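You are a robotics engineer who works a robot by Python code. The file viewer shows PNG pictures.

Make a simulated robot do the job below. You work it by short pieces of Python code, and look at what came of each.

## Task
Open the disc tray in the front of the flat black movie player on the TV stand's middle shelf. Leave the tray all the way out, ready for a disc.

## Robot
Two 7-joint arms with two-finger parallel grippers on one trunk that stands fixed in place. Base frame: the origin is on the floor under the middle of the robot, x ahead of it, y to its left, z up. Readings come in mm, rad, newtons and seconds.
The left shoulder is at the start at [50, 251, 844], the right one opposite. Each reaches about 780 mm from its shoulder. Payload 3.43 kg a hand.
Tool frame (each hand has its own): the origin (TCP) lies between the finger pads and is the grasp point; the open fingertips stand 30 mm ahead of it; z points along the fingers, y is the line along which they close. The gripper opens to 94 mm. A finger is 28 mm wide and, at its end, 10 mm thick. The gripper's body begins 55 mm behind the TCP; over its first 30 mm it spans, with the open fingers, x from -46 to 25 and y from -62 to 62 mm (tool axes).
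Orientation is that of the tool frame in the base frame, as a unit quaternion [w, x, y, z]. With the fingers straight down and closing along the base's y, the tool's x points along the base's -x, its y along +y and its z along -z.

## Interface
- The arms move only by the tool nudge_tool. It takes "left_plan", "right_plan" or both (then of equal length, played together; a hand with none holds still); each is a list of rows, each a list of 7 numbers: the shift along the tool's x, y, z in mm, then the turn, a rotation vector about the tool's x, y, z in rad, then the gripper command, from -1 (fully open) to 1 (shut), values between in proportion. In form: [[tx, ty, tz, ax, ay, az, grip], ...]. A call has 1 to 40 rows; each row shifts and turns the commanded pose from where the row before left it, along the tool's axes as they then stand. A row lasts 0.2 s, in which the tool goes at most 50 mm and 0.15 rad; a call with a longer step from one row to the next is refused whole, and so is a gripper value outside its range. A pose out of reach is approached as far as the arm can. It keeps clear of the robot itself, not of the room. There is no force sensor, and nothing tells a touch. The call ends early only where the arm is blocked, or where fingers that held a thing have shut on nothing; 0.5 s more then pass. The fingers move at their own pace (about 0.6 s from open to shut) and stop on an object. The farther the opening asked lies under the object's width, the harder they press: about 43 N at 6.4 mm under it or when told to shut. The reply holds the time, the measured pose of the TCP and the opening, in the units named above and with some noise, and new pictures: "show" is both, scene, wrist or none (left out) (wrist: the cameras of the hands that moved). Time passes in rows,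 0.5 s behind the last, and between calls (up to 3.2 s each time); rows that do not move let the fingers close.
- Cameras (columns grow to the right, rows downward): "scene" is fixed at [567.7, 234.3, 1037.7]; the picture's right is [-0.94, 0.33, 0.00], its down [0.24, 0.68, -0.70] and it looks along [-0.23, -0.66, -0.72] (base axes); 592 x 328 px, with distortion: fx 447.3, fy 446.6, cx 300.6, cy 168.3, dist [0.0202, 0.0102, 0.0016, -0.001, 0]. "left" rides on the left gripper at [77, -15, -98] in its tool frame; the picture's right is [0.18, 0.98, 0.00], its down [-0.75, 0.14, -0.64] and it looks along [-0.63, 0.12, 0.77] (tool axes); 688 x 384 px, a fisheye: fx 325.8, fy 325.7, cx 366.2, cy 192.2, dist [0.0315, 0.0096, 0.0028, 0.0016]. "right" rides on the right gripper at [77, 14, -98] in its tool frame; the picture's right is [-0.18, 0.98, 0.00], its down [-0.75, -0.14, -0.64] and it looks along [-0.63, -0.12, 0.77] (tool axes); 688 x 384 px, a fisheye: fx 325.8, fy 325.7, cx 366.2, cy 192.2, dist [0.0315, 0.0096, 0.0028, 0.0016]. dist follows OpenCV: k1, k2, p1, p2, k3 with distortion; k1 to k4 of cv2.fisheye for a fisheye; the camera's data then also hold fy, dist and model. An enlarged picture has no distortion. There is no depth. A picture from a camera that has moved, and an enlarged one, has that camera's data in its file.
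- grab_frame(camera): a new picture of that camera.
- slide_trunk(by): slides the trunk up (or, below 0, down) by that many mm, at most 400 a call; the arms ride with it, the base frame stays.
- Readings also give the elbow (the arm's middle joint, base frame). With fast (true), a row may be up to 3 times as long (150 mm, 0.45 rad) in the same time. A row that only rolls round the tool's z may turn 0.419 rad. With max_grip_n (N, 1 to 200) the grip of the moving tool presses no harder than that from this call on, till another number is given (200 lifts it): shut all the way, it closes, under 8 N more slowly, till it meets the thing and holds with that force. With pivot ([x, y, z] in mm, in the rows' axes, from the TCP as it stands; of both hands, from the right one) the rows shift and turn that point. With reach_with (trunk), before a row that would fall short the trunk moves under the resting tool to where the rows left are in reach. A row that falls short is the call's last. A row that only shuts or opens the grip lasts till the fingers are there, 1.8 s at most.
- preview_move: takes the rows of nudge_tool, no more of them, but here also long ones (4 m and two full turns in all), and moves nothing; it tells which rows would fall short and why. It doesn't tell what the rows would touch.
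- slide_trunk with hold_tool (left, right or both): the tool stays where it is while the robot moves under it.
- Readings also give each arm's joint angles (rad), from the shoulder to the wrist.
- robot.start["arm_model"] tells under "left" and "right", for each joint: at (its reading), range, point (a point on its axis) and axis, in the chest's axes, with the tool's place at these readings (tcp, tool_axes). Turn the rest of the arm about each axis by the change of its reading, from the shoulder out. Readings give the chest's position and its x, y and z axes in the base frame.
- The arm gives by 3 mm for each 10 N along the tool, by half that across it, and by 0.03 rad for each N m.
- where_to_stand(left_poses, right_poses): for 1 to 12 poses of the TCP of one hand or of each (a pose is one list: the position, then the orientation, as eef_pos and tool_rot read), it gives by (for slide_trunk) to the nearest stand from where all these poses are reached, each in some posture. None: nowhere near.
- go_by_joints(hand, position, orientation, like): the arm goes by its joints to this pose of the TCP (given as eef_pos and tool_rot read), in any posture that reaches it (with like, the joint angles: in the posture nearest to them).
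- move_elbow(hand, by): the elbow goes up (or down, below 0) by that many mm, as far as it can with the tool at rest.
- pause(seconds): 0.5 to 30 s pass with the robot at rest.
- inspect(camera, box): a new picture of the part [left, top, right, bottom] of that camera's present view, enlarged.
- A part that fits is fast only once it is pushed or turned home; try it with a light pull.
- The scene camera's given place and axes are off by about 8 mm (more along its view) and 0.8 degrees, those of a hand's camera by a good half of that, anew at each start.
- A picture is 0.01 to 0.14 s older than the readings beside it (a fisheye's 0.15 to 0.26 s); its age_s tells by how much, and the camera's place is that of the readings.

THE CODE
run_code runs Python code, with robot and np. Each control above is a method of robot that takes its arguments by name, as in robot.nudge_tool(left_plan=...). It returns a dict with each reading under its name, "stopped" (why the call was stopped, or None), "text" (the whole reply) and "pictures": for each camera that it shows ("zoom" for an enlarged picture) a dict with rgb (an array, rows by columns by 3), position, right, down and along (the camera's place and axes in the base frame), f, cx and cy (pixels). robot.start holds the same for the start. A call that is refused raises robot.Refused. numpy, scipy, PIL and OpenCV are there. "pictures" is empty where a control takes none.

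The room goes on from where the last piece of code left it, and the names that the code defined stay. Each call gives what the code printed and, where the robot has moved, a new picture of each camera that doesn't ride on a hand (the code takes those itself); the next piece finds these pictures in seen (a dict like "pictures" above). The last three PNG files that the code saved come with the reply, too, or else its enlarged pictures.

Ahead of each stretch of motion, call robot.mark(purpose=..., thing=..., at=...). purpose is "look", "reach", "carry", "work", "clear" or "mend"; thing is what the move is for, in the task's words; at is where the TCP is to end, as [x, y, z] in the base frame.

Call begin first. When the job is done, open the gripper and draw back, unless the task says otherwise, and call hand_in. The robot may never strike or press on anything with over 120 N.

Request:
begin()

```text
The code runs in /workdir/runs/start0.
time: 0.0
left_eef_pos: [277.9, -27.8, 542.7]
left_tool_rot: [0.0, 0.0, 1.0, -0.001]
left_width: 93.8
left_joint angles: [0.709, 0.017, -1.232, 1.881, 0.752, -2.011, 1.513]
left_elbow: [247.5, 237.8, 619.9]
right_eef_pos: [351.7, -407.6, 537.4]
right_tool_rot: [0.0, 0.0, 1.0, -0.001]
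right_width: 94.0
right_joint angles: [0.255, 1.265, -0.476, 1.96, 1.216, -1.497, 0.513]
right_elbow: [94.3, -533.2, 752.0]
trunk travel left (down, up): [-60.0, 372.0]
chest position: [0.0, -0.3, 844.1]
chest axes: [[1.0, -0.0004, 0.0], [0.0004, 1.0, 0.0], [0.0, 0.0, 1.0]]
at 0 s; pictures: scene
```

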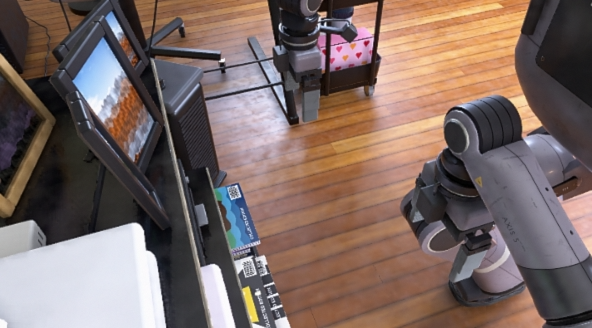

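```python
from PIL import Image
import json
print(robot.start['text'])
print(robot.start.keys())
print(robot.start['arm_model'])
def save(p,name,s=2):
    im=Image.fromarray(np.asarray(p['rgb']).astype(np.uint8))
    im=im.resize((im.width*s,im.height*s),Image.LANCZOS); im.save(name)
P={}
for c in ['scene','left','right']:
    r=robot.grab_frame(camera=c)
    p=r['pictures'][c]; P[c]=p
    print(c,{k:v for k,v in p.items() if k!='rgb'})
    save(p,c+'.png')
```

```text
time: 0.0
left_eef_pos: [277.9, -27.8, 542.7]
left_tool_rot: [0.0, 0.0, 1.0, -0.001]
left_width: 93.8
left_joint angles: [0.709, 0.017, -1.232, 1.881, 0.752, -2.011, 1.513]
left_elbow: [247.5, 237.8, 619.9]
right_eef_pos: [351.7, -407.6, 537.4]
right_tool_rot: [0.0, 0.0, 1.0, -0.001]
right_width: 94.0
right_joint angles: [0.255, 1.265, -0.476, 1.96, 1.216, -1.497, 0.513]
right_elbow: [94.3, -533.2, 752.0]
trunk travel left (down, up): [-60.0, 372.0]
chest position: [0.0, -0.3, 844.1]
chest axes: [[1.0, -0.0004, 0.0], [0.0004, 1.0, 0.0], [0.0, 0.0, 1.0]]
dict_keys(['stopped', 'text', 'time', 'left_eef_pos', 'left_tool_rot', 'left_width', 'left_joint angles', 'left_elbow', 'right_eef_pos', 'right_tool_rot', 'right_width', 'right_joint angles', 'right_elbow', 'trunk travel left (down, up)', 'chest position', 'chest axes', 'pictures', 'arm_model'])
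{'left': {'at': [0.70843, 0.01815, -1.23203, 1.88112, 0.75206, -2.0101, 1.5125], 'range': [[-1.15192, 2.96706], [-0.40143, 2.56563], [-2.56563, 2.56563], [0.03491, 2.51327], [-2.86234, 2.86234], [-2.00713, 2.00713], [-3.00197, 3.00197]], 'point': [[50.0, 186.7, 0.0], [50.0, 251.1, 0.0], [108.1, 252.8, -67.8], [248.9, 237.7, -221.9], [267.7, 149.0, -195.9], [277.9, -27.9, -112.6], [277.9, -27.9, -167.6]], 'axis': [[0.0, -1.0, 0.0], [0.7594, 0.0, 0.6506], [-0.6505, -0.0182, 0.7593], [-0.7123, -0.3323, -0.6182], [-0.0523, 0.9035, -0.4254], [-0.9983, -0.0578, 0.0], [0.0, 0.0001, 1.0]], 'slides': [False, False, False, False, False, False, False], 'tcp': [277.9, -27.9, -302.6], 'tool_axes': [[-1.0, 0.0005, 0.0], [0.0005, 1.0, -0.0001], [0.0, -0.0001, -1.0]]}, 'right': {'at': [0.25482, 1.26484, -0.47595, 1.96035, 1.21719, -1.49749, 0.51365], 'range': [[-1.15192, 2.96706], [-0.40143, 2.56563], [-2.56563, 2.56563], [0.03491, 2.51327], [-2.86234, 2.86234], [-2.00713, 2.00713], [-3.00197, 3.00197]], 'point': [[50.0, -186.7, 0.0], [50.0, -251.1, 0.0], [56.8, -336.3, -26.0], [92.0, -532.2, -90.7], [180.8, -503.6, -104.4], [351.0, -407.7, -118.7], [351.0, -407.7, -173.7]], 'axis': [[0.0, -1.0, 0.0], [-0.9677, 0.0, -0.2521], [0.0759, -0.9536, -0.2915], [0.2297, -0.2677, 0.9357], [0.8687, 0.4898, -0.0731], [0.4912, -0.8711, 0.0002], [0.0002, -0.0002, -1.0]], 'slides': [False, False, False, False, False, False, False], 'tcp': [351.0, -407.7, -308.7], 'tool_axes': [[-1.0, 0.0003, -0.0002], [0.0003, 1.0, -0.0002], [0.0002, -0.0002, -1.0]]}}
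scene {'position': array([ 567.7,  234.3, 1037.7]), 'right': array([-0.9429,  0.333 ,  0.    ]), 'down': array([ 0.2391,  0.677 , -0.696 ]), 'along': array([-0.2318, -0.6563, -0.718 ]), 'f': 447.3, 'cx': 300.6, 'cy': 168.3, 'fy': 446.6, 'dist': array([ 0.0202,  0.0102,  0.0016, -0.001 ,  0.    ]), 'model': 'radial', 'age_s': 0.091}
left {'position': array([199.5, -42.6, 638.9]), 'right': array([-0.1822,  0.9833,  0.0017]), 'down': array([0.7537, 0.1385, 0.6425]), 'along': array([ 0.6315,  0.1184, -0.7663]), 'f': 325.8, 'cx': 366.2, 'cy': 192.2, 'fy': 325.7, 'dist': array([0.0315, 0.0096, 0.0028, 0.0016]), 'model': 'fisheye', 'age_s': 0.249}
right {'position': array([ 272.6, -394.9,  634. ]), 'right': array([ 1.843e-01,  9.829e-01, -5.000e-04]), 'down': array([ 0.753 , -0.1409,  0.6428]), 'along': array([ 0.6317, -0.1188, -0.7661]), 'f': 325.8, 'cx': 366.2, 'cy': 192.2, 'fy': 325.7, 'dist': array([0.0315, 0.0096, 0.0028, 0.0016]), 'model': 'fisheye', 'age_s': 0.224}
at 0 s; pictures: scene.png, left.png, right.png
```

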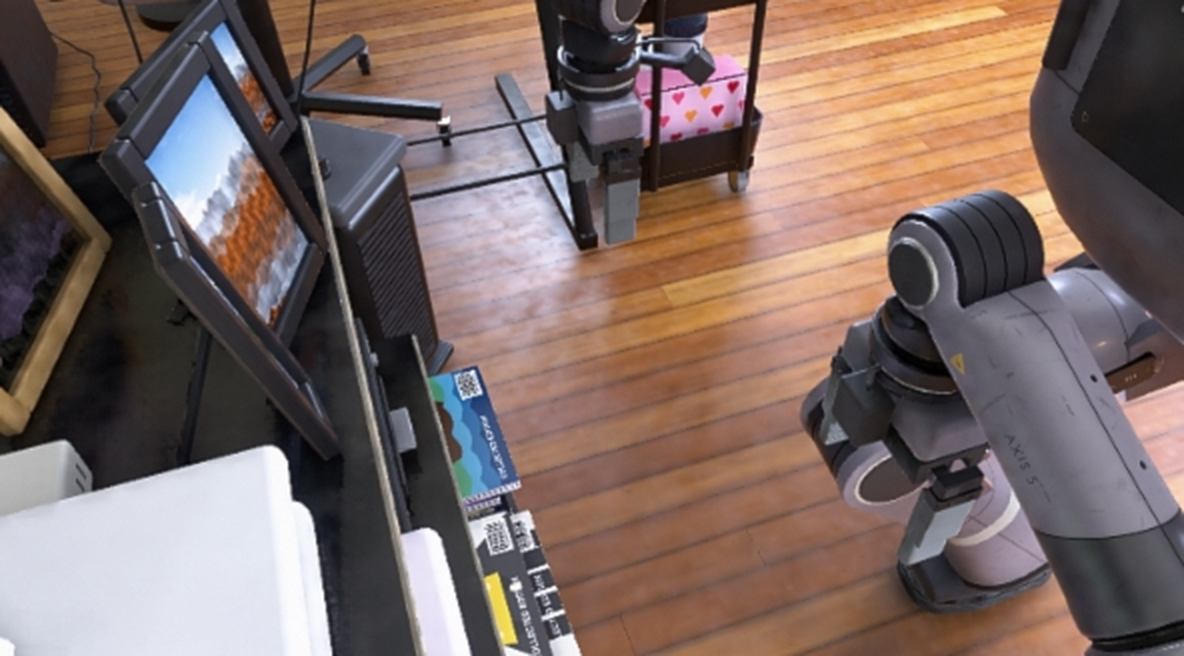

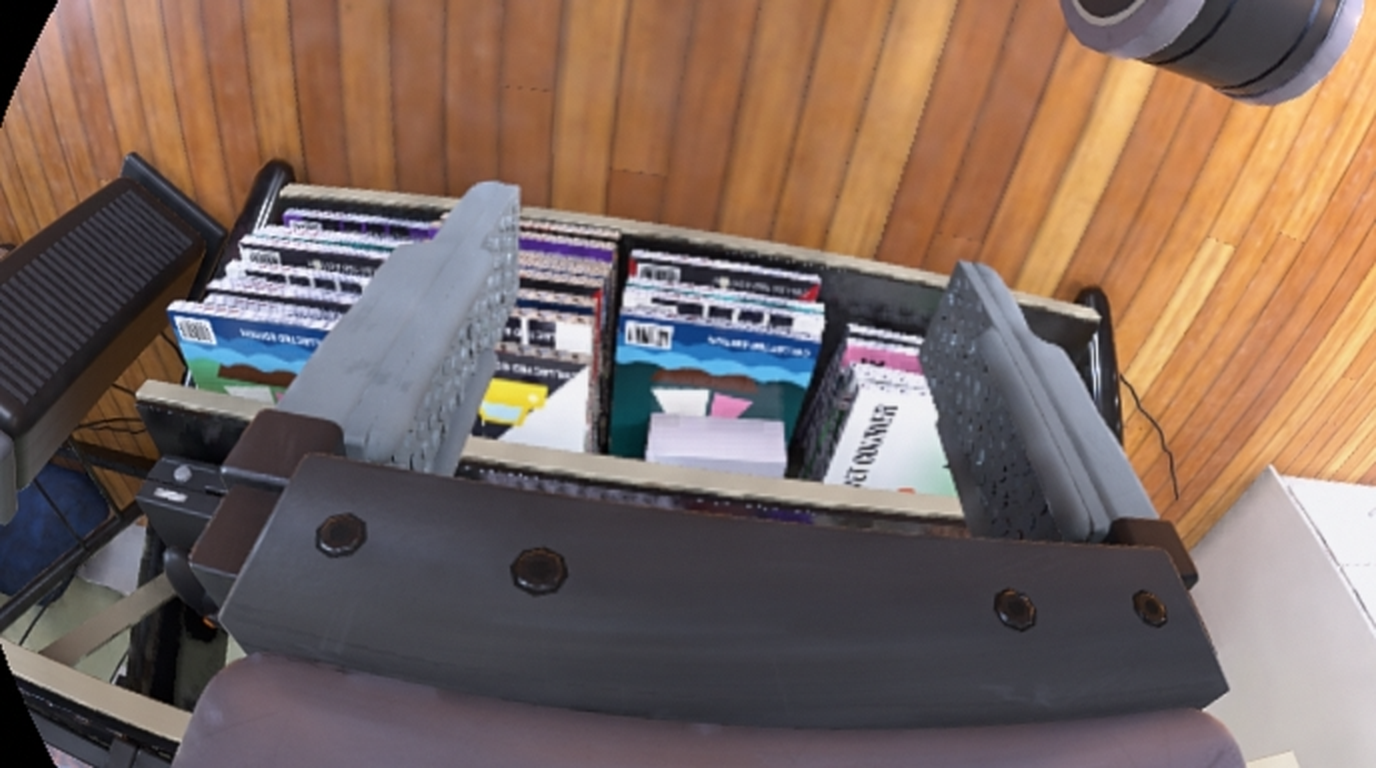

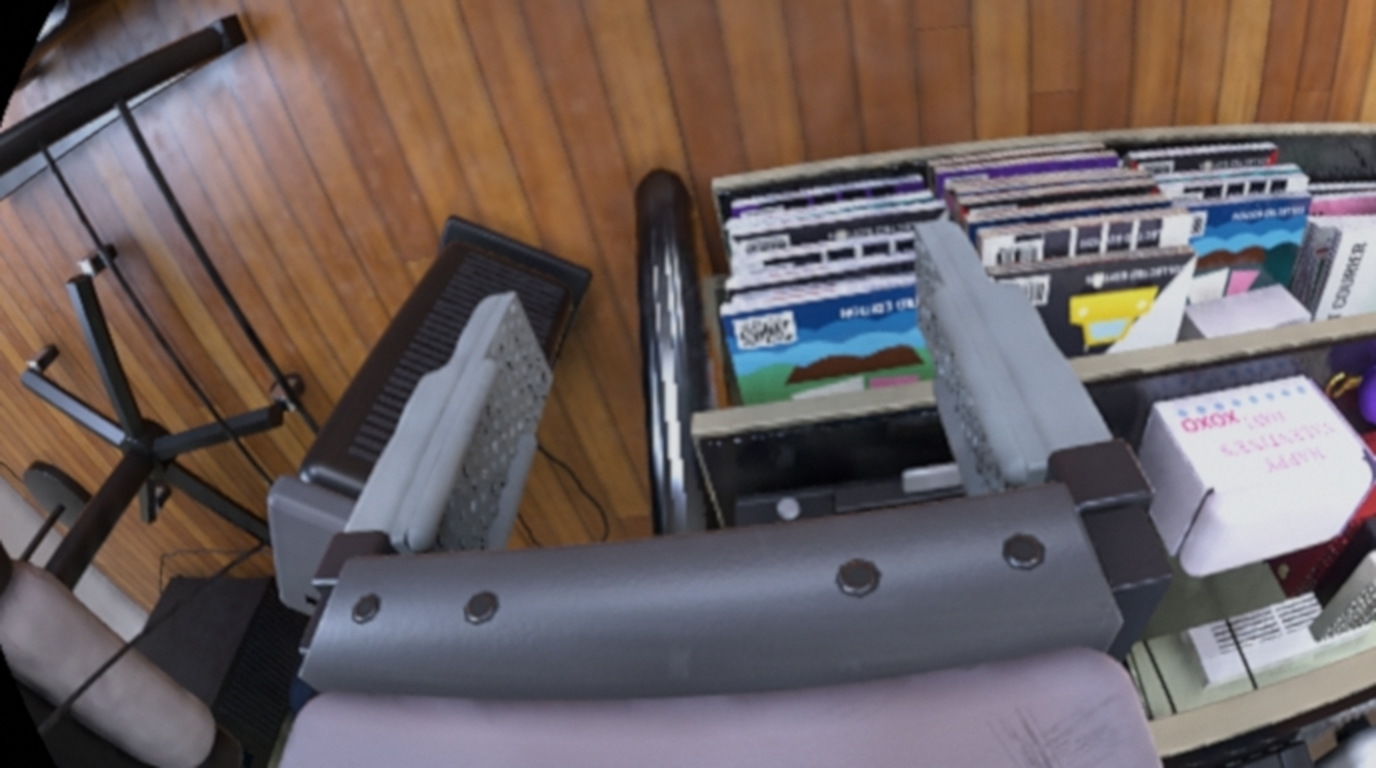

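```python
Z={}
for c,b in [('scene',[160,140,260,280]),('left',[40,170,160,330]),('right',[330,180,530,290])]:
    r=robot.inspect(camera=c,box=b)
    p=r['pictures']['zoom']; Z[c]=p
    print(c,p['rgb'].shape,{k:v for k,v in p.items() if k!='rgb'})
    save(p,'z'+c+'.png',1)
```

```text
scene (328, 592, 3) {'position': array([ 567.7,  234.3, 1037.7]), 'right': array([-0.9429,  0.333 ,  0.    ]), 'down': array([ 0.2391,  0.677 , -0.696 ]), 'along': array([-0.2318, -0.6563, -0.718 ]), 'f': 1049.0, 'cx': 507.8, 'cy': 66.5, 'age_s': 0.091}
left (688, 688, 3) {'position': array([199.5, -42.6, 638.9]), 'right': array([-0.1822,  0.9833,  0.0017]), 'down': array([0.7537, 0.1385, 0.6425]), 'along': array([ 0.6315,  0.1184, -0.7663]), 'f': 829.7, 'cx': 1286.5, 'cy': 112.5, 'age_s': 0.249}
right (688, 688, 3) {'position': array([ 272.6, -394.9,  634. ]), 'right': array([ 1.843e-01,  9.829e-01, -5.000e-04]), 'down': array([ 0.753 , -0.1409,  0.6428]), 'along': array([ 0.6317, -0.1188, -0.7661]), 'f': 1017.8, 'cx': 116.7, 'cy': 194.0, 'age_s': 0.224}
at 0 s; pictures: zscene.png, zleft.png, zright.png
```

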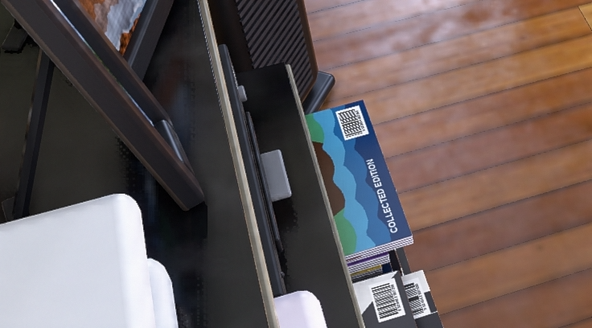

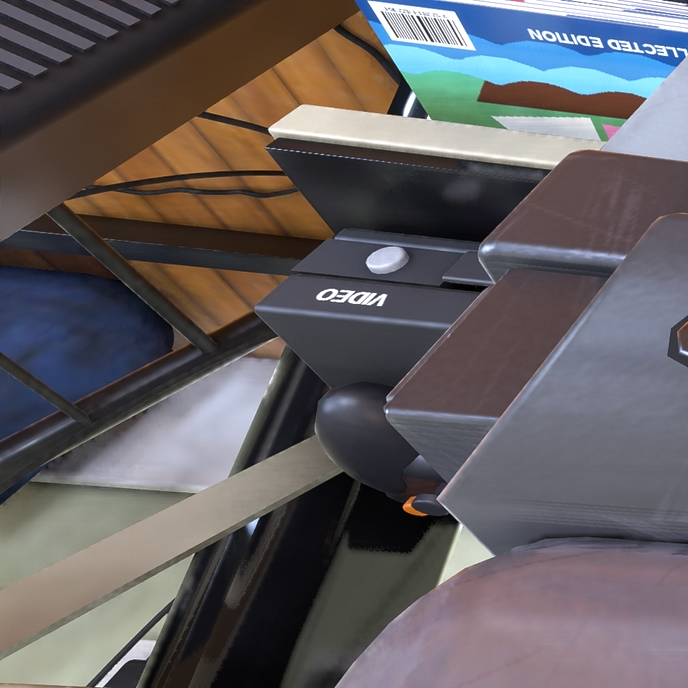

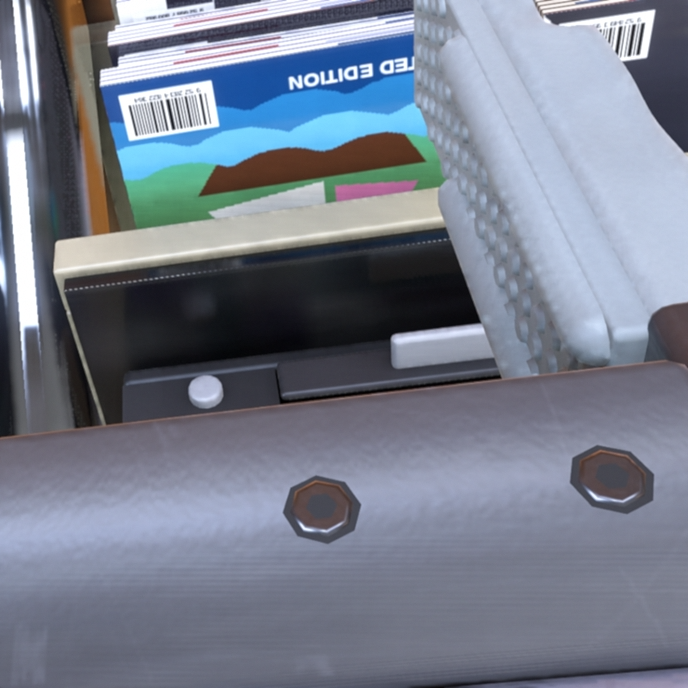

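```python
import cv2
from scipy.spatial.transform import Rotation as Rot
def ray(p,u,v):
    if 'dist' in p and p.get('model')=='fisheye':
        K=np.array([[p['f'],0,p['cx']],[0,p['fy'],p['cy']],[0,0,1]])
        x,y=cv2.fisheye.undistortPoints(np.array([[[u,v]]],float),K,np.array(p['dist']))[0,0]
    elif 'dist' in p:
        K=np.array([[p['f'],0,p['cx']],[0,p['fy'],p['cy']],[0,0,1]])
        x,y=cv2.undistortPoints(np.array([[[u,v]]],float),K,np.array(p['dist']))[0,0]
    else:
        x,y=(u-p['cx'])/p['f'],(v-p['cy'])/p['f']
    d=x*np.array(p['right'])+y*np.array(p['down'])+np.array(p['along'])
    return np.array(p['position'],float),d/np.linalg.norm(d)
def tri(*rs):
    A=np.zeros((3,3));b=np.zeros(3)
    for o,d in rs:
        M=np.eye(3)-np.outer(d,d);A+=M;b+=M@o
    X=np.linalg.solve(A,b)
    return X.round(1),[round(float(np.linalg.norm(np.cross(X-o,d))),1) for o,d in rs]
def plane(r,ax,val):
    o,d=r;return (o+d*(val-o[ax])/d[ax]).round(1)
print('button',tri(ray(Z['left'],386,259),ray(Z['right'],205,388),ray(Z['scene'],245,93)))
print('button',tri(ray(Z['left'],386,259),ray(Z['right'],205,388)))
print('shelf corner top',tri(ray(Z['left'],270,134),ray(Z['right'],55,274),ray(Z['scene'],289,65)))
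print('shelf corner bottom',tri(ray(Z['left'],303,105),ray(Z['right'],56,241)))
print('tab',tri(ray(Z['right'],394,342),ray(Z['scene'],280,150)))
Z2={}
for c,b in [('scene',[170,185,230,245]),('left',[60,215,125,270]),('right',[430,215,495,260])]:
    r=robot.inspect(camera=c,box=b)
    p=r['pictures']['zoom']; Z2[c]=p
    print(c,p['rgb'].shape,{k:v for k,v in p.items() if k!='rgb'})
    save(p,'z'+c+'.png',2 if c=='scene' else 1)
```

```text
button (array([ 580.9, -414.3,  379.4]), [4.2, 5.2, 4.1])
button (array([ 592.5, -419.5,  372.6]), [0.9, 0.9])
shelf corner top (array([ 537.4, -465.5,  349.5]), [3.8, 5.6, 4.1])
shelf corner bottom (array([ 546.4, -472.6,  322.7]), [2.5, 2.5])
tab (array([ 563.7, -344. ,  381.3]), [5.1, 5.1])
scene (328, 592, 3) {'position': array([ 567.7,  234.3, 1037.7]), 'right': array([-0.9429,  0.333 ,  0.    ]), 'down': array([ 0.2391,  0.677 , -0.696 ]), 'along': array([-0.2318, -0.6563, -0.718 ]), 'f': 2446.3, 'cx': 844.7, 'cy': -90.9, 'age_s': 0.091}
left (688, 688, 3) {'position': array([199.5, -42.6, 638.9]), 'right': array([-0.1822,  0.9833,  0.0017]), 'down': array([0.7537, 0.1385, 0.6425]), 'along': array([ 0.6315,  0.1184, -0.7663]), 'f': 1627.8, 'cx': 2135.2, 'cy': 4.2, 'age_s': 0.249}
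right (688, 688, 3) {'position': array([ 272.6, -394.9,  634. ]), 'right': array([ 1.843e-01,  9.829e-01, -5.000e-04]), 'down': array([ 0.753 , -0.1409,  0.6428]), 'along': array([ 0.6317, -0.1188, -0.7661]), 'f': 2566.5, 'cx': -450.8, 'cy': -31.7, 'age_s': 0.224}
at 0 s; pictures: zscene.png, zleft.png, zright.png
```

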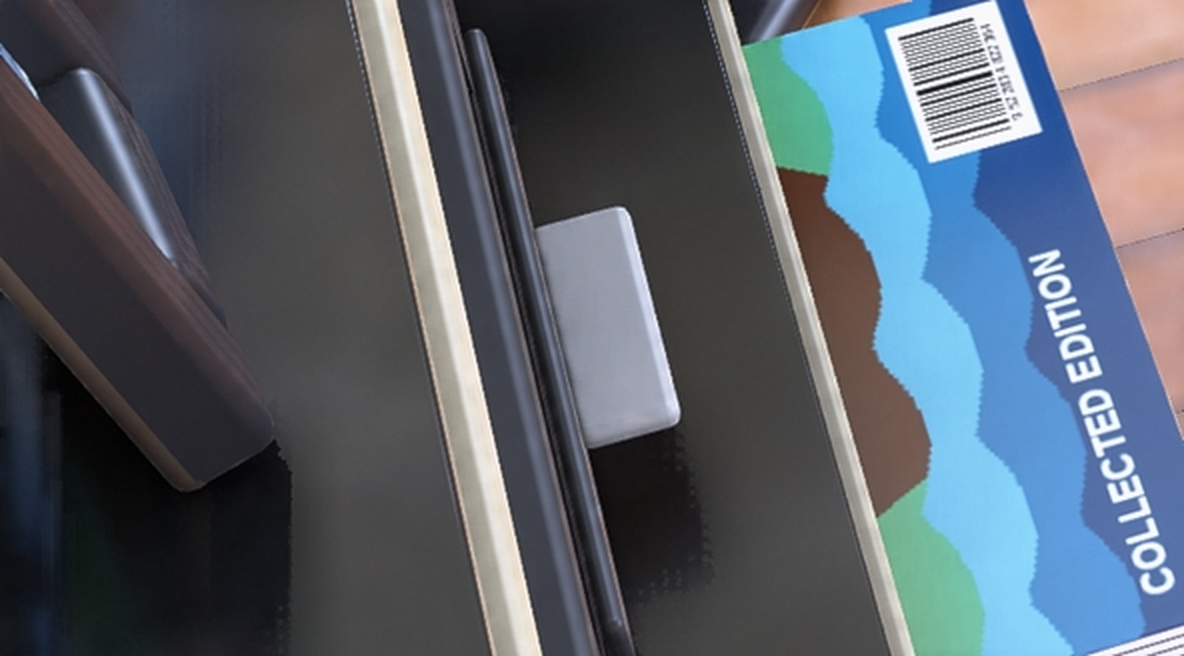

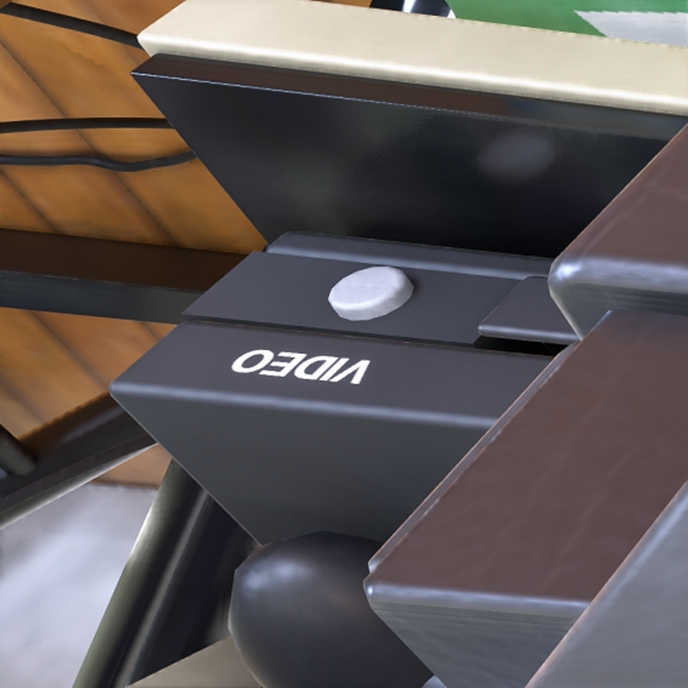

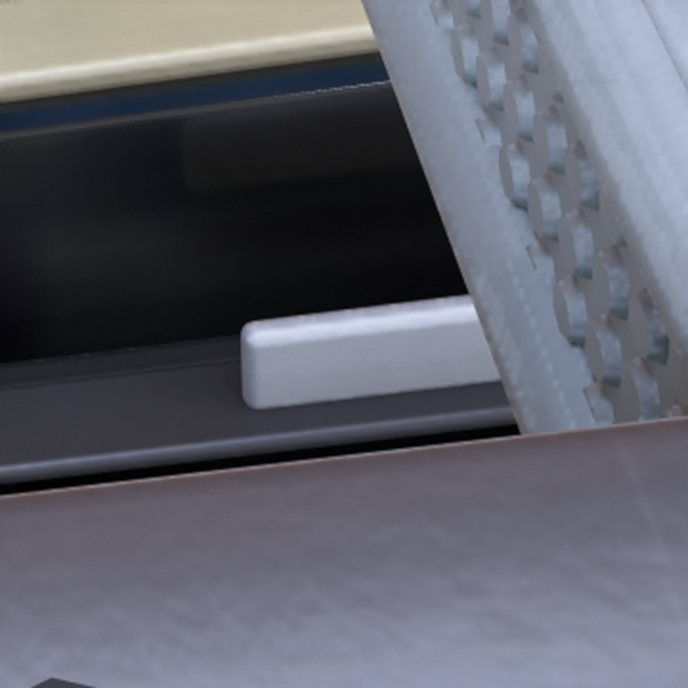

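```python
L,R,S=P['left'],P['right'],P['scene']
def r2(p,u,v): return ray(p,(u+.5)/2-.5,(v+.5)/2-.5)
print('shelf corner L/R',tri(ray(Z['left'],270,134),ray(Z['right'],55,274)))
for z in (340,):
    print('shelf edge left cam',[plane(r2(L,*q),2,z) for q in [(137,395),(250,418),(465,455),(700,487),(960,520)]])
    print('shelf edge right cam',[plane(r2(R,*q),2,z) for q in [(693,436),(930,403),(1090,381),(1370,333)]])
    print('shelf edge scene',[plane(r2(S,*q),2,z) for q in [(414,336),(455,480),(503,650)]])
print('mag barcode',tri(ray(Z['left'],420,25),ray(Z['right'],170,112),ray(Z['scene'],352,122)),tri(ray(Z['left'],420,25),ray(Z['right'],170,112)))
print('mag corner',tri(r2(L,170,312),ray(Z['right'],102,85),ray(Z['scene'],362,100)))
print('tray corner top',tri(ray(Z2['left'],478,331),ray(Z['right'],281,396)))
for z in (372,378):
    print('tab scene',z,[plane(r2(Z2['scene'],*q),2,z) for q in [(537,228),(628,206),(682,420),(590,447),(480,30)]])
    print('tab right',z,[plane(ray(Z2['right'],*q),2,z) for q in [(245,335),(250,408),(470,312),(495,381)]])
print('box corner',tri(r2(R,1153,403),r2(S,436,530)))
print('top edge: scene rays at x',[plane(r2(S,*q),2,700) for q in [(305,120),(365,400),(415,650)]])
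for x in (560,580,600):
  print('top edge L',[plane(r2(L,*q),0,x) for q in [(10,645),(190,715),(5,668),(185,742)]])
  print('top edge R',[plane(r2(R,*q),0,x) for q in [(1150,722),(1370,655),(1160,757),(1370,692)]])
print('speaker top corners',tri(r2(R,272,482),r2(S,405,140)))
```

```text
shelf corner L/R (array([ 547.9, -472.2,  341.6]), [1.8, 1.8])
shelf edge left cam [array([ 544., -471.,  340.]), array([ 543.9, -349.5,  340. ]), array([ 542.6, -169. ,  340. ]), array([541.1,  -2. , 340. ]), array([548. , 200.8, 340. ])]
shelf edge right cam [array([ 551.9, -473.1,  340. ]), array([ 551.9, -323. ,  340. ]), array([ 554.1, -213.8,  340. ]), array([553.3,  43.5, 340. ])]
shelf edge scene [array([ 534.1, -473. ,  340. ]), array([ 534.6, -272.9,  340. ]), array([535. , -97.5, 340. ])]
mag barcode (array([ 495.8, -413.3,  309.2]), [4.4, 7.0, 4.5]) (array([ 504.9, -418.1,  300.5]), [3.7, 3.7])
mag corner (array([ 480.8, -436.6,  307.8]), [5.4, 6.4, 4.9])
tray corner top (array([ 594. , -390.3,  379.7]), [1.0, 1.0])
tab scene 372 [array([ 576.6, -347.3,  372. ]), array([ 560.6, -346.9,  372. ]), array([ 560.9, -297.3,  372. ]), array([ 576.7, -296.9,  372. ]), array([ 578.1, -397. ,  372. ])]
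tab right 372 [array([ 579.2, -345.4,  372. ]), array([ 596.5, -344.8,  372. ]), array([ 580.2, -312.1,  372. ]), array([ 597. , -307.7,  372. ])]
tab scene 378 [array([ 576.5, -342. ,  378. ]), array([ 560.7, -341.7,  378. ]), array([ 561. , -292.5,  378. ]), array([ 576.6, -292.1,  378. ]), array([ 578. , -391.3,  378. ])]
tab right 378 [array([ 572.2, -346.5,  378. ]), array([ 589., -346.,  378.]), array([ 573.2, -314. ,  378. ]), array([ 589.5, -309.6,  378. ])]
box corner (array([ 555.1, -191.8,  378.9]), [10.4, 10.4])
top edge: scene rays at x [array([ 581. , -337.8,  700. ]), array([582.6, -72.5, 700. ]), array([584.3,  62.1, 700. ])]
top edge L [array([ 560. , -441.7,  558.8]), array([ 560. , -286.1,  557.4]), array([ 560. , -434.6,  573.8]), array([ 560. , -282.1,  573.4])]
top edge R [array([ 560. , -263.5,  555.3]), array([ 560. , -134.7,  558.1]), array([ 560. , -264.2,  572. ]), array([ 560. , -145.8,  575.3])]
top edge L [array([ 580. , -463.9,  554.3]), array([ 580. , -299.6,  552.9]), array([ 580. , -456.4,  570.2]), array([ 580. , -295.4,  569.7])]
top edge R [array([ 580. , -254.3,  549.8]), array([ 580. , -116.5,  552.8]), array([ 580. , -255.1,  567.6]), array([ 580. , -128.5,  571.2])]
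top edge L [array([ 600. , -486. ,  549.9]), array([ 600. , -313.1,  548.4]), array([ 600. , -478.1,  566.6]), array([ 600. , -308.7,  566.1])]
top edge R [array([ 600. , -245.2,  544.3]), array([600. , -98.4, 547.5]), array([ 600. , -246. ,  563.3]), array([ 600. , -111.1,  567.1])]
speaker top corners (array([ 482.2, -729.8,  413.5]), [3.9, 3.9])
at 0 s; pictures: none, as the robot has not moved
```

```python
Z3={}
for n,c,b in [('a','scene',[270,60,350,130]),('b','right',[215,135,295,215]),('c','scene',[180,215,240,275])]:
    r=robot.inspect(camera=c,box=b)
    p=r['pictures']['zoom']; Z3[n]=p
    save(p,'z'+n+'.png',2 if c=='scene' else 1)
```

```text
at 0 s; pictures: za.png, zb.png, zc.png
```

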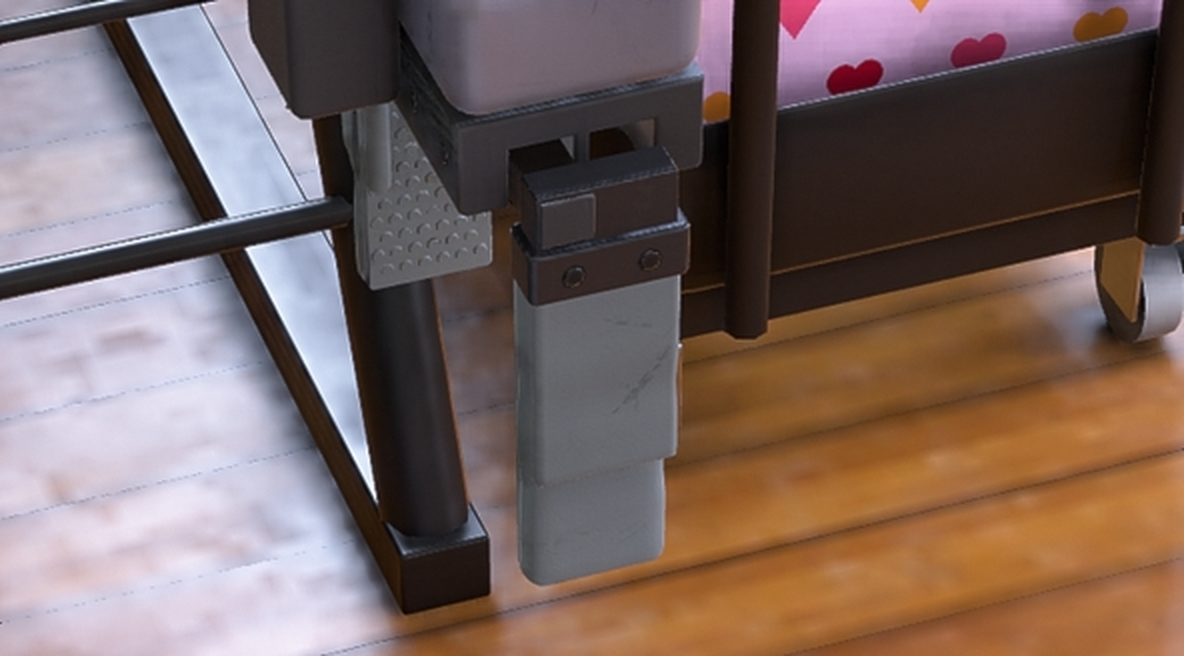

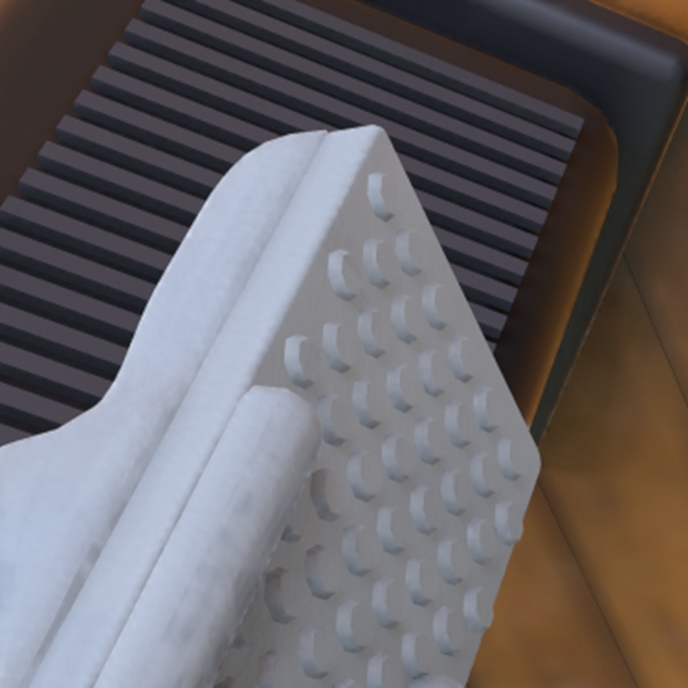

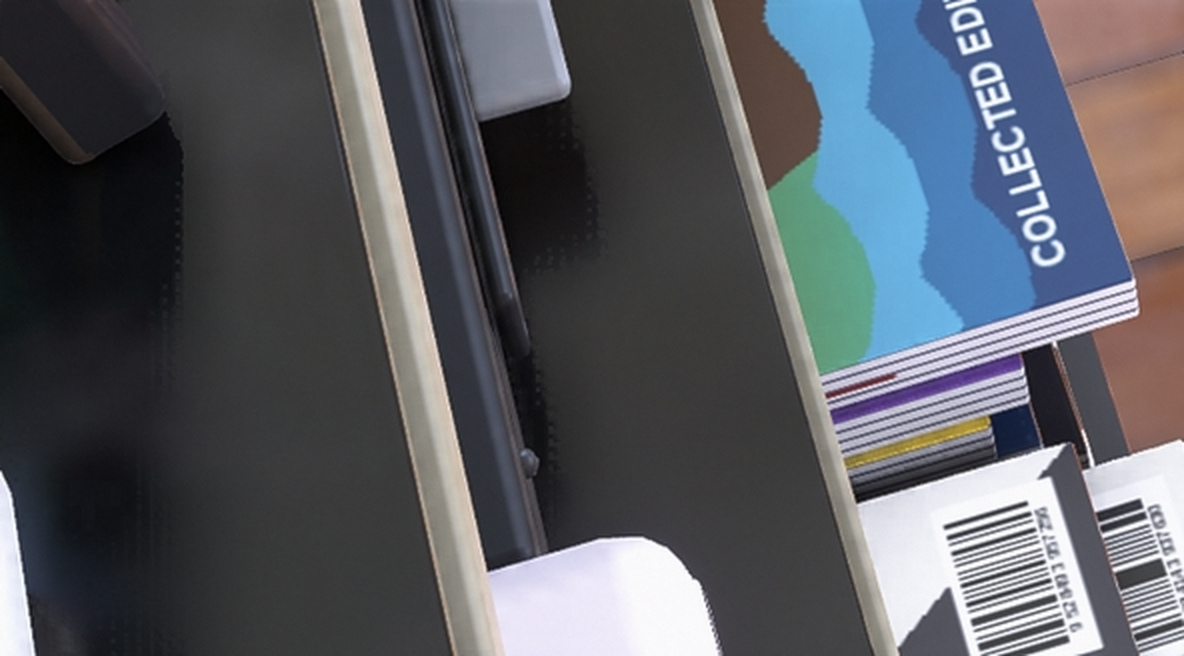

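```python
def q2R(q): return Rot.from_quat([q[1],q[2],q[3],q[0]])
def R2q(Rr):
    x,y,z,w=Rr.as_quat(); return [w,x,y,z]
def g(w): return float(np.clip(1-2*w/94.,-1,1))
def rows(p0,R0,poses):
    out=[];p=np.array(p0,float);Rc=R0
    for pp,RR,gg in poses:
        out.append([*map(float,Rc.inv().apply(np.array(pp)-p)),*map(float,(Rc.inv()*RR).as_rotvec()),float(gg)])
        p=np.array(pp,float);Rc=RR
    return out
def line(p0,R0,p1,R1,g0,g1,n):
    p0=np.array(p0,float);p1=np.array(p1,float);rv=(R0.inv()*R1).as_rotvec();o=[]
    for i in range(1,n+1):
        t=i/n;s=t*t*(3-2*t)
        o.append((p0+(p1-p0)*s,R0*Rot.from_rotvec(rv*s),g0+(g1-g0)*s))
    return o
a=np.radians(30)
zt=np.array([np.cos(a),0,-np.sin(a)]);yt=np.array([0,1.,0]);xt=np.cross(yt,zt)
RG=Rot.from_matrix(np.c_[xt,yt,zt])
st=robot.start
p0=np.array(st['right_eef_pos']);R0=q2R(st['right_tool_rot'])
pre=np.array([510,-321,392.])
pl=line(p0,R0,pre,RG,-1,g(72),12)
print(robot.preview_move(right_plan=rows(p0,R0,pl+[([555,-321,386],RG,g(72)),([470,-321,386],RG,g(72)),([400,-321,386],RG,g(72)),([340,-321,420],RG,g(72))]))['text'])
print(np.round(rows(p0,R0,pl),3))
```

```text
every row is in reach
[[-3.1150e+00  1.7100e+00  2.8570e+00 -0.0000e+00 -2.1000e-02  0.0000e+00
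  -9.9100e-01]
 [-8.4470e+00  4.7270e+00  8.0760e+00 -0.0000e+00 -5.7000e-02  0.0000e+00
  -9.6500e-01]
 [-1.2044e+01  7.1400e+00  1.2907e+01 -0.0000e+00 -8.6000e-02  0.0000e+00
  -9.2700e-01]
 [-1.3650e+01  8.9480e+00  1.7419e+01 -0.0000e+00 -1.0800e-01  0.0000e+00
  -8.7900e-01]
 [-1.3271e+01  1.0153e+01  2.1322e+01 -0.0000e+00 -1.2200e-01  0.0000e+00
  -8.2400e-01]
 [-1.1195e+01  1.0752e+01  2.4138e+01 -0.0000e+00 -1.3000e-01  0.0000e+00
  -7.6600e-01]
 [-7.9770e+00  1.0748e+01  2.5386e+01 -0.0000e+00 -1.3000e-01  0.0000e+00
  -7.0800e-01]
 [-4.3660e+00  1.0141e+01  2.4737e+01 -0.0000e+00 -1.2200e-01  0.0000e+00
  -6.5300e-01]
 [-1.1560e+00  8.9310e+00  2.2106e+01 -0.0000e+00 -1.0800e-01  0.0000e+00
  -6.0500e-01]
 [ 9.8300e-01  7.1220e+00  1.7634e+01 -0.0000e+00 -8.6000e-02  0.0000e+00
  -5.6700e-01]
 [ 1.6520e+00  4.7130e+00  1.1574e+01 -0.0000e+00 -5.7000e-02  0.0000e+00
  -5.4100e-01]
 [ 8.3500e-01  1.7040e+00  4.1460e+00 -0.0000e+00 -2.1000e-02  0.0000e+00
  -5.3200e-01]]
at 0 s; pictures: scene
```

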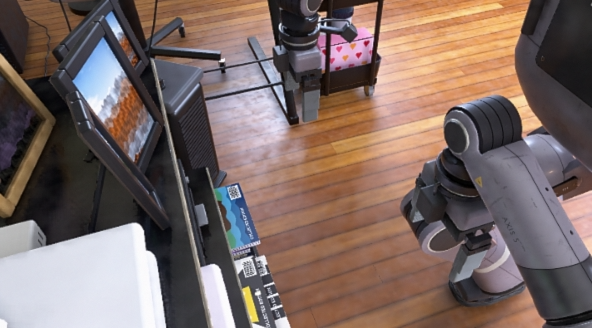

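```python
robot.mark(purpose='reach',thing='disc tray',at=pre.tolist())
r=robot.nudge_tool(right_plan=rows(p0,R0,pl),show='none');print(r['text']);cur=r
W=robot.grab_frame(camera='right')['pictures']['right'];save(W,'right.png')
print({k:v for k,v in W.items() if k!='rgb'})
```

```text
time: 3.0
left_eef_pos: [277.9, -27.8, 542.7]
left_tool_rot: [0.0, -0.001, 1.0, -0.001]
left_width: 93.8
left_joint angles: [0.709, 0.017, -1.232, 1.881, 0.752, -2.011, 1.511]
left_elbow: [247.5, 237.8, 619.9]
right_eef_pos: [510.5, -321.9, 390.2]
right_tool_rot: [0.502, -0.002, 0.865, 0.003]
right_width: 72.1
right_joint angles: [0.044, 0.492, -0.384, 1.412, -0.241, -0.34, 0.836]
right_elbow: [82.1, -383.5, 581.6]
right joints allow a turn about the tool's z of: [1.92, -5.585]
trunk travel left (down, up): [-60.0, 372.0]
chest position: [0.0, -0.3, 844.1]
chest axes: [[1.0, 0.0, 0.0], [0.0, 1.0, 0.0], [0.0, 0.0, 1.0]]
{'position': array([ 387. , -309.5,  371.3]), 'right': array([0.0865, 0.9833, 0.1608]), 'down': array([-0.1832, -0.1429,  0.9726]), 'along': array([ 0.9793, -0.1135,  0.1678]), 'f': 325.8, 'cx': 366.2, 'cy': 192.2, 'fy': 325.7, 'dist': array([0.0315, 0.0096, 0.0028, 0.0016]), 'model': 'fisheye', 'age_s': 0.235}
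at 3 s; pictures: scene, right.png
```

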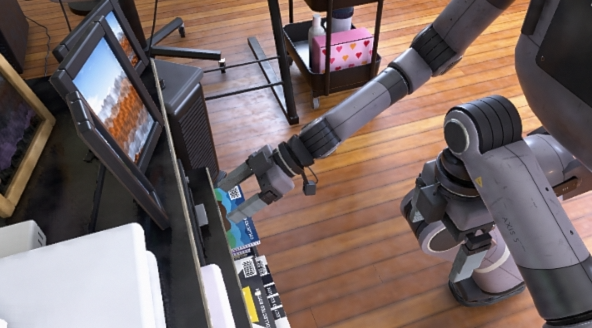

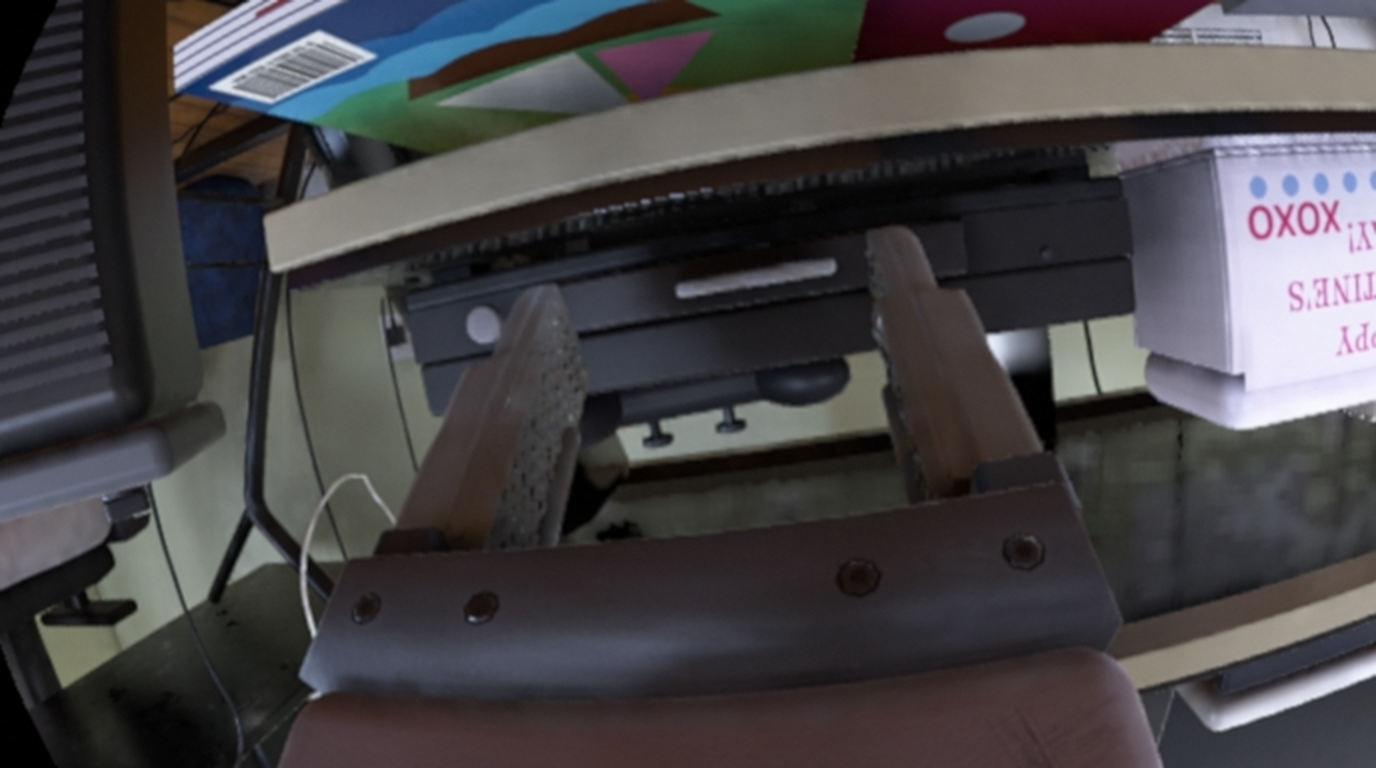

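```python
Z4={}
for n,c,b in [('a','right',[320,95,440,190]),('b','right',[250,80,470,230]),('c','scene',[180,170,260,240])]:
    r=robot.inspect(camera=c,box=b)
    p=r['pictures']['zoom']; Z4[n]=p
    print(n,p['rgb'].shape,p['f'],p['cx'],p['cy'])
    q=dict(p);q['rgb']=(255*(p['rgb']/255.)**0.65)
    save(q,'z'+n+'.png',2)
```

```text
a (688, 688, 3) 1796.9 263.2 629.7
b (688, 688, 3) 947.1 364.6 462.8
c (328, 592, 3) 2095.5 672.7 -7.9
at 3 s; pictures: za.png, zb.png, zc.png
```

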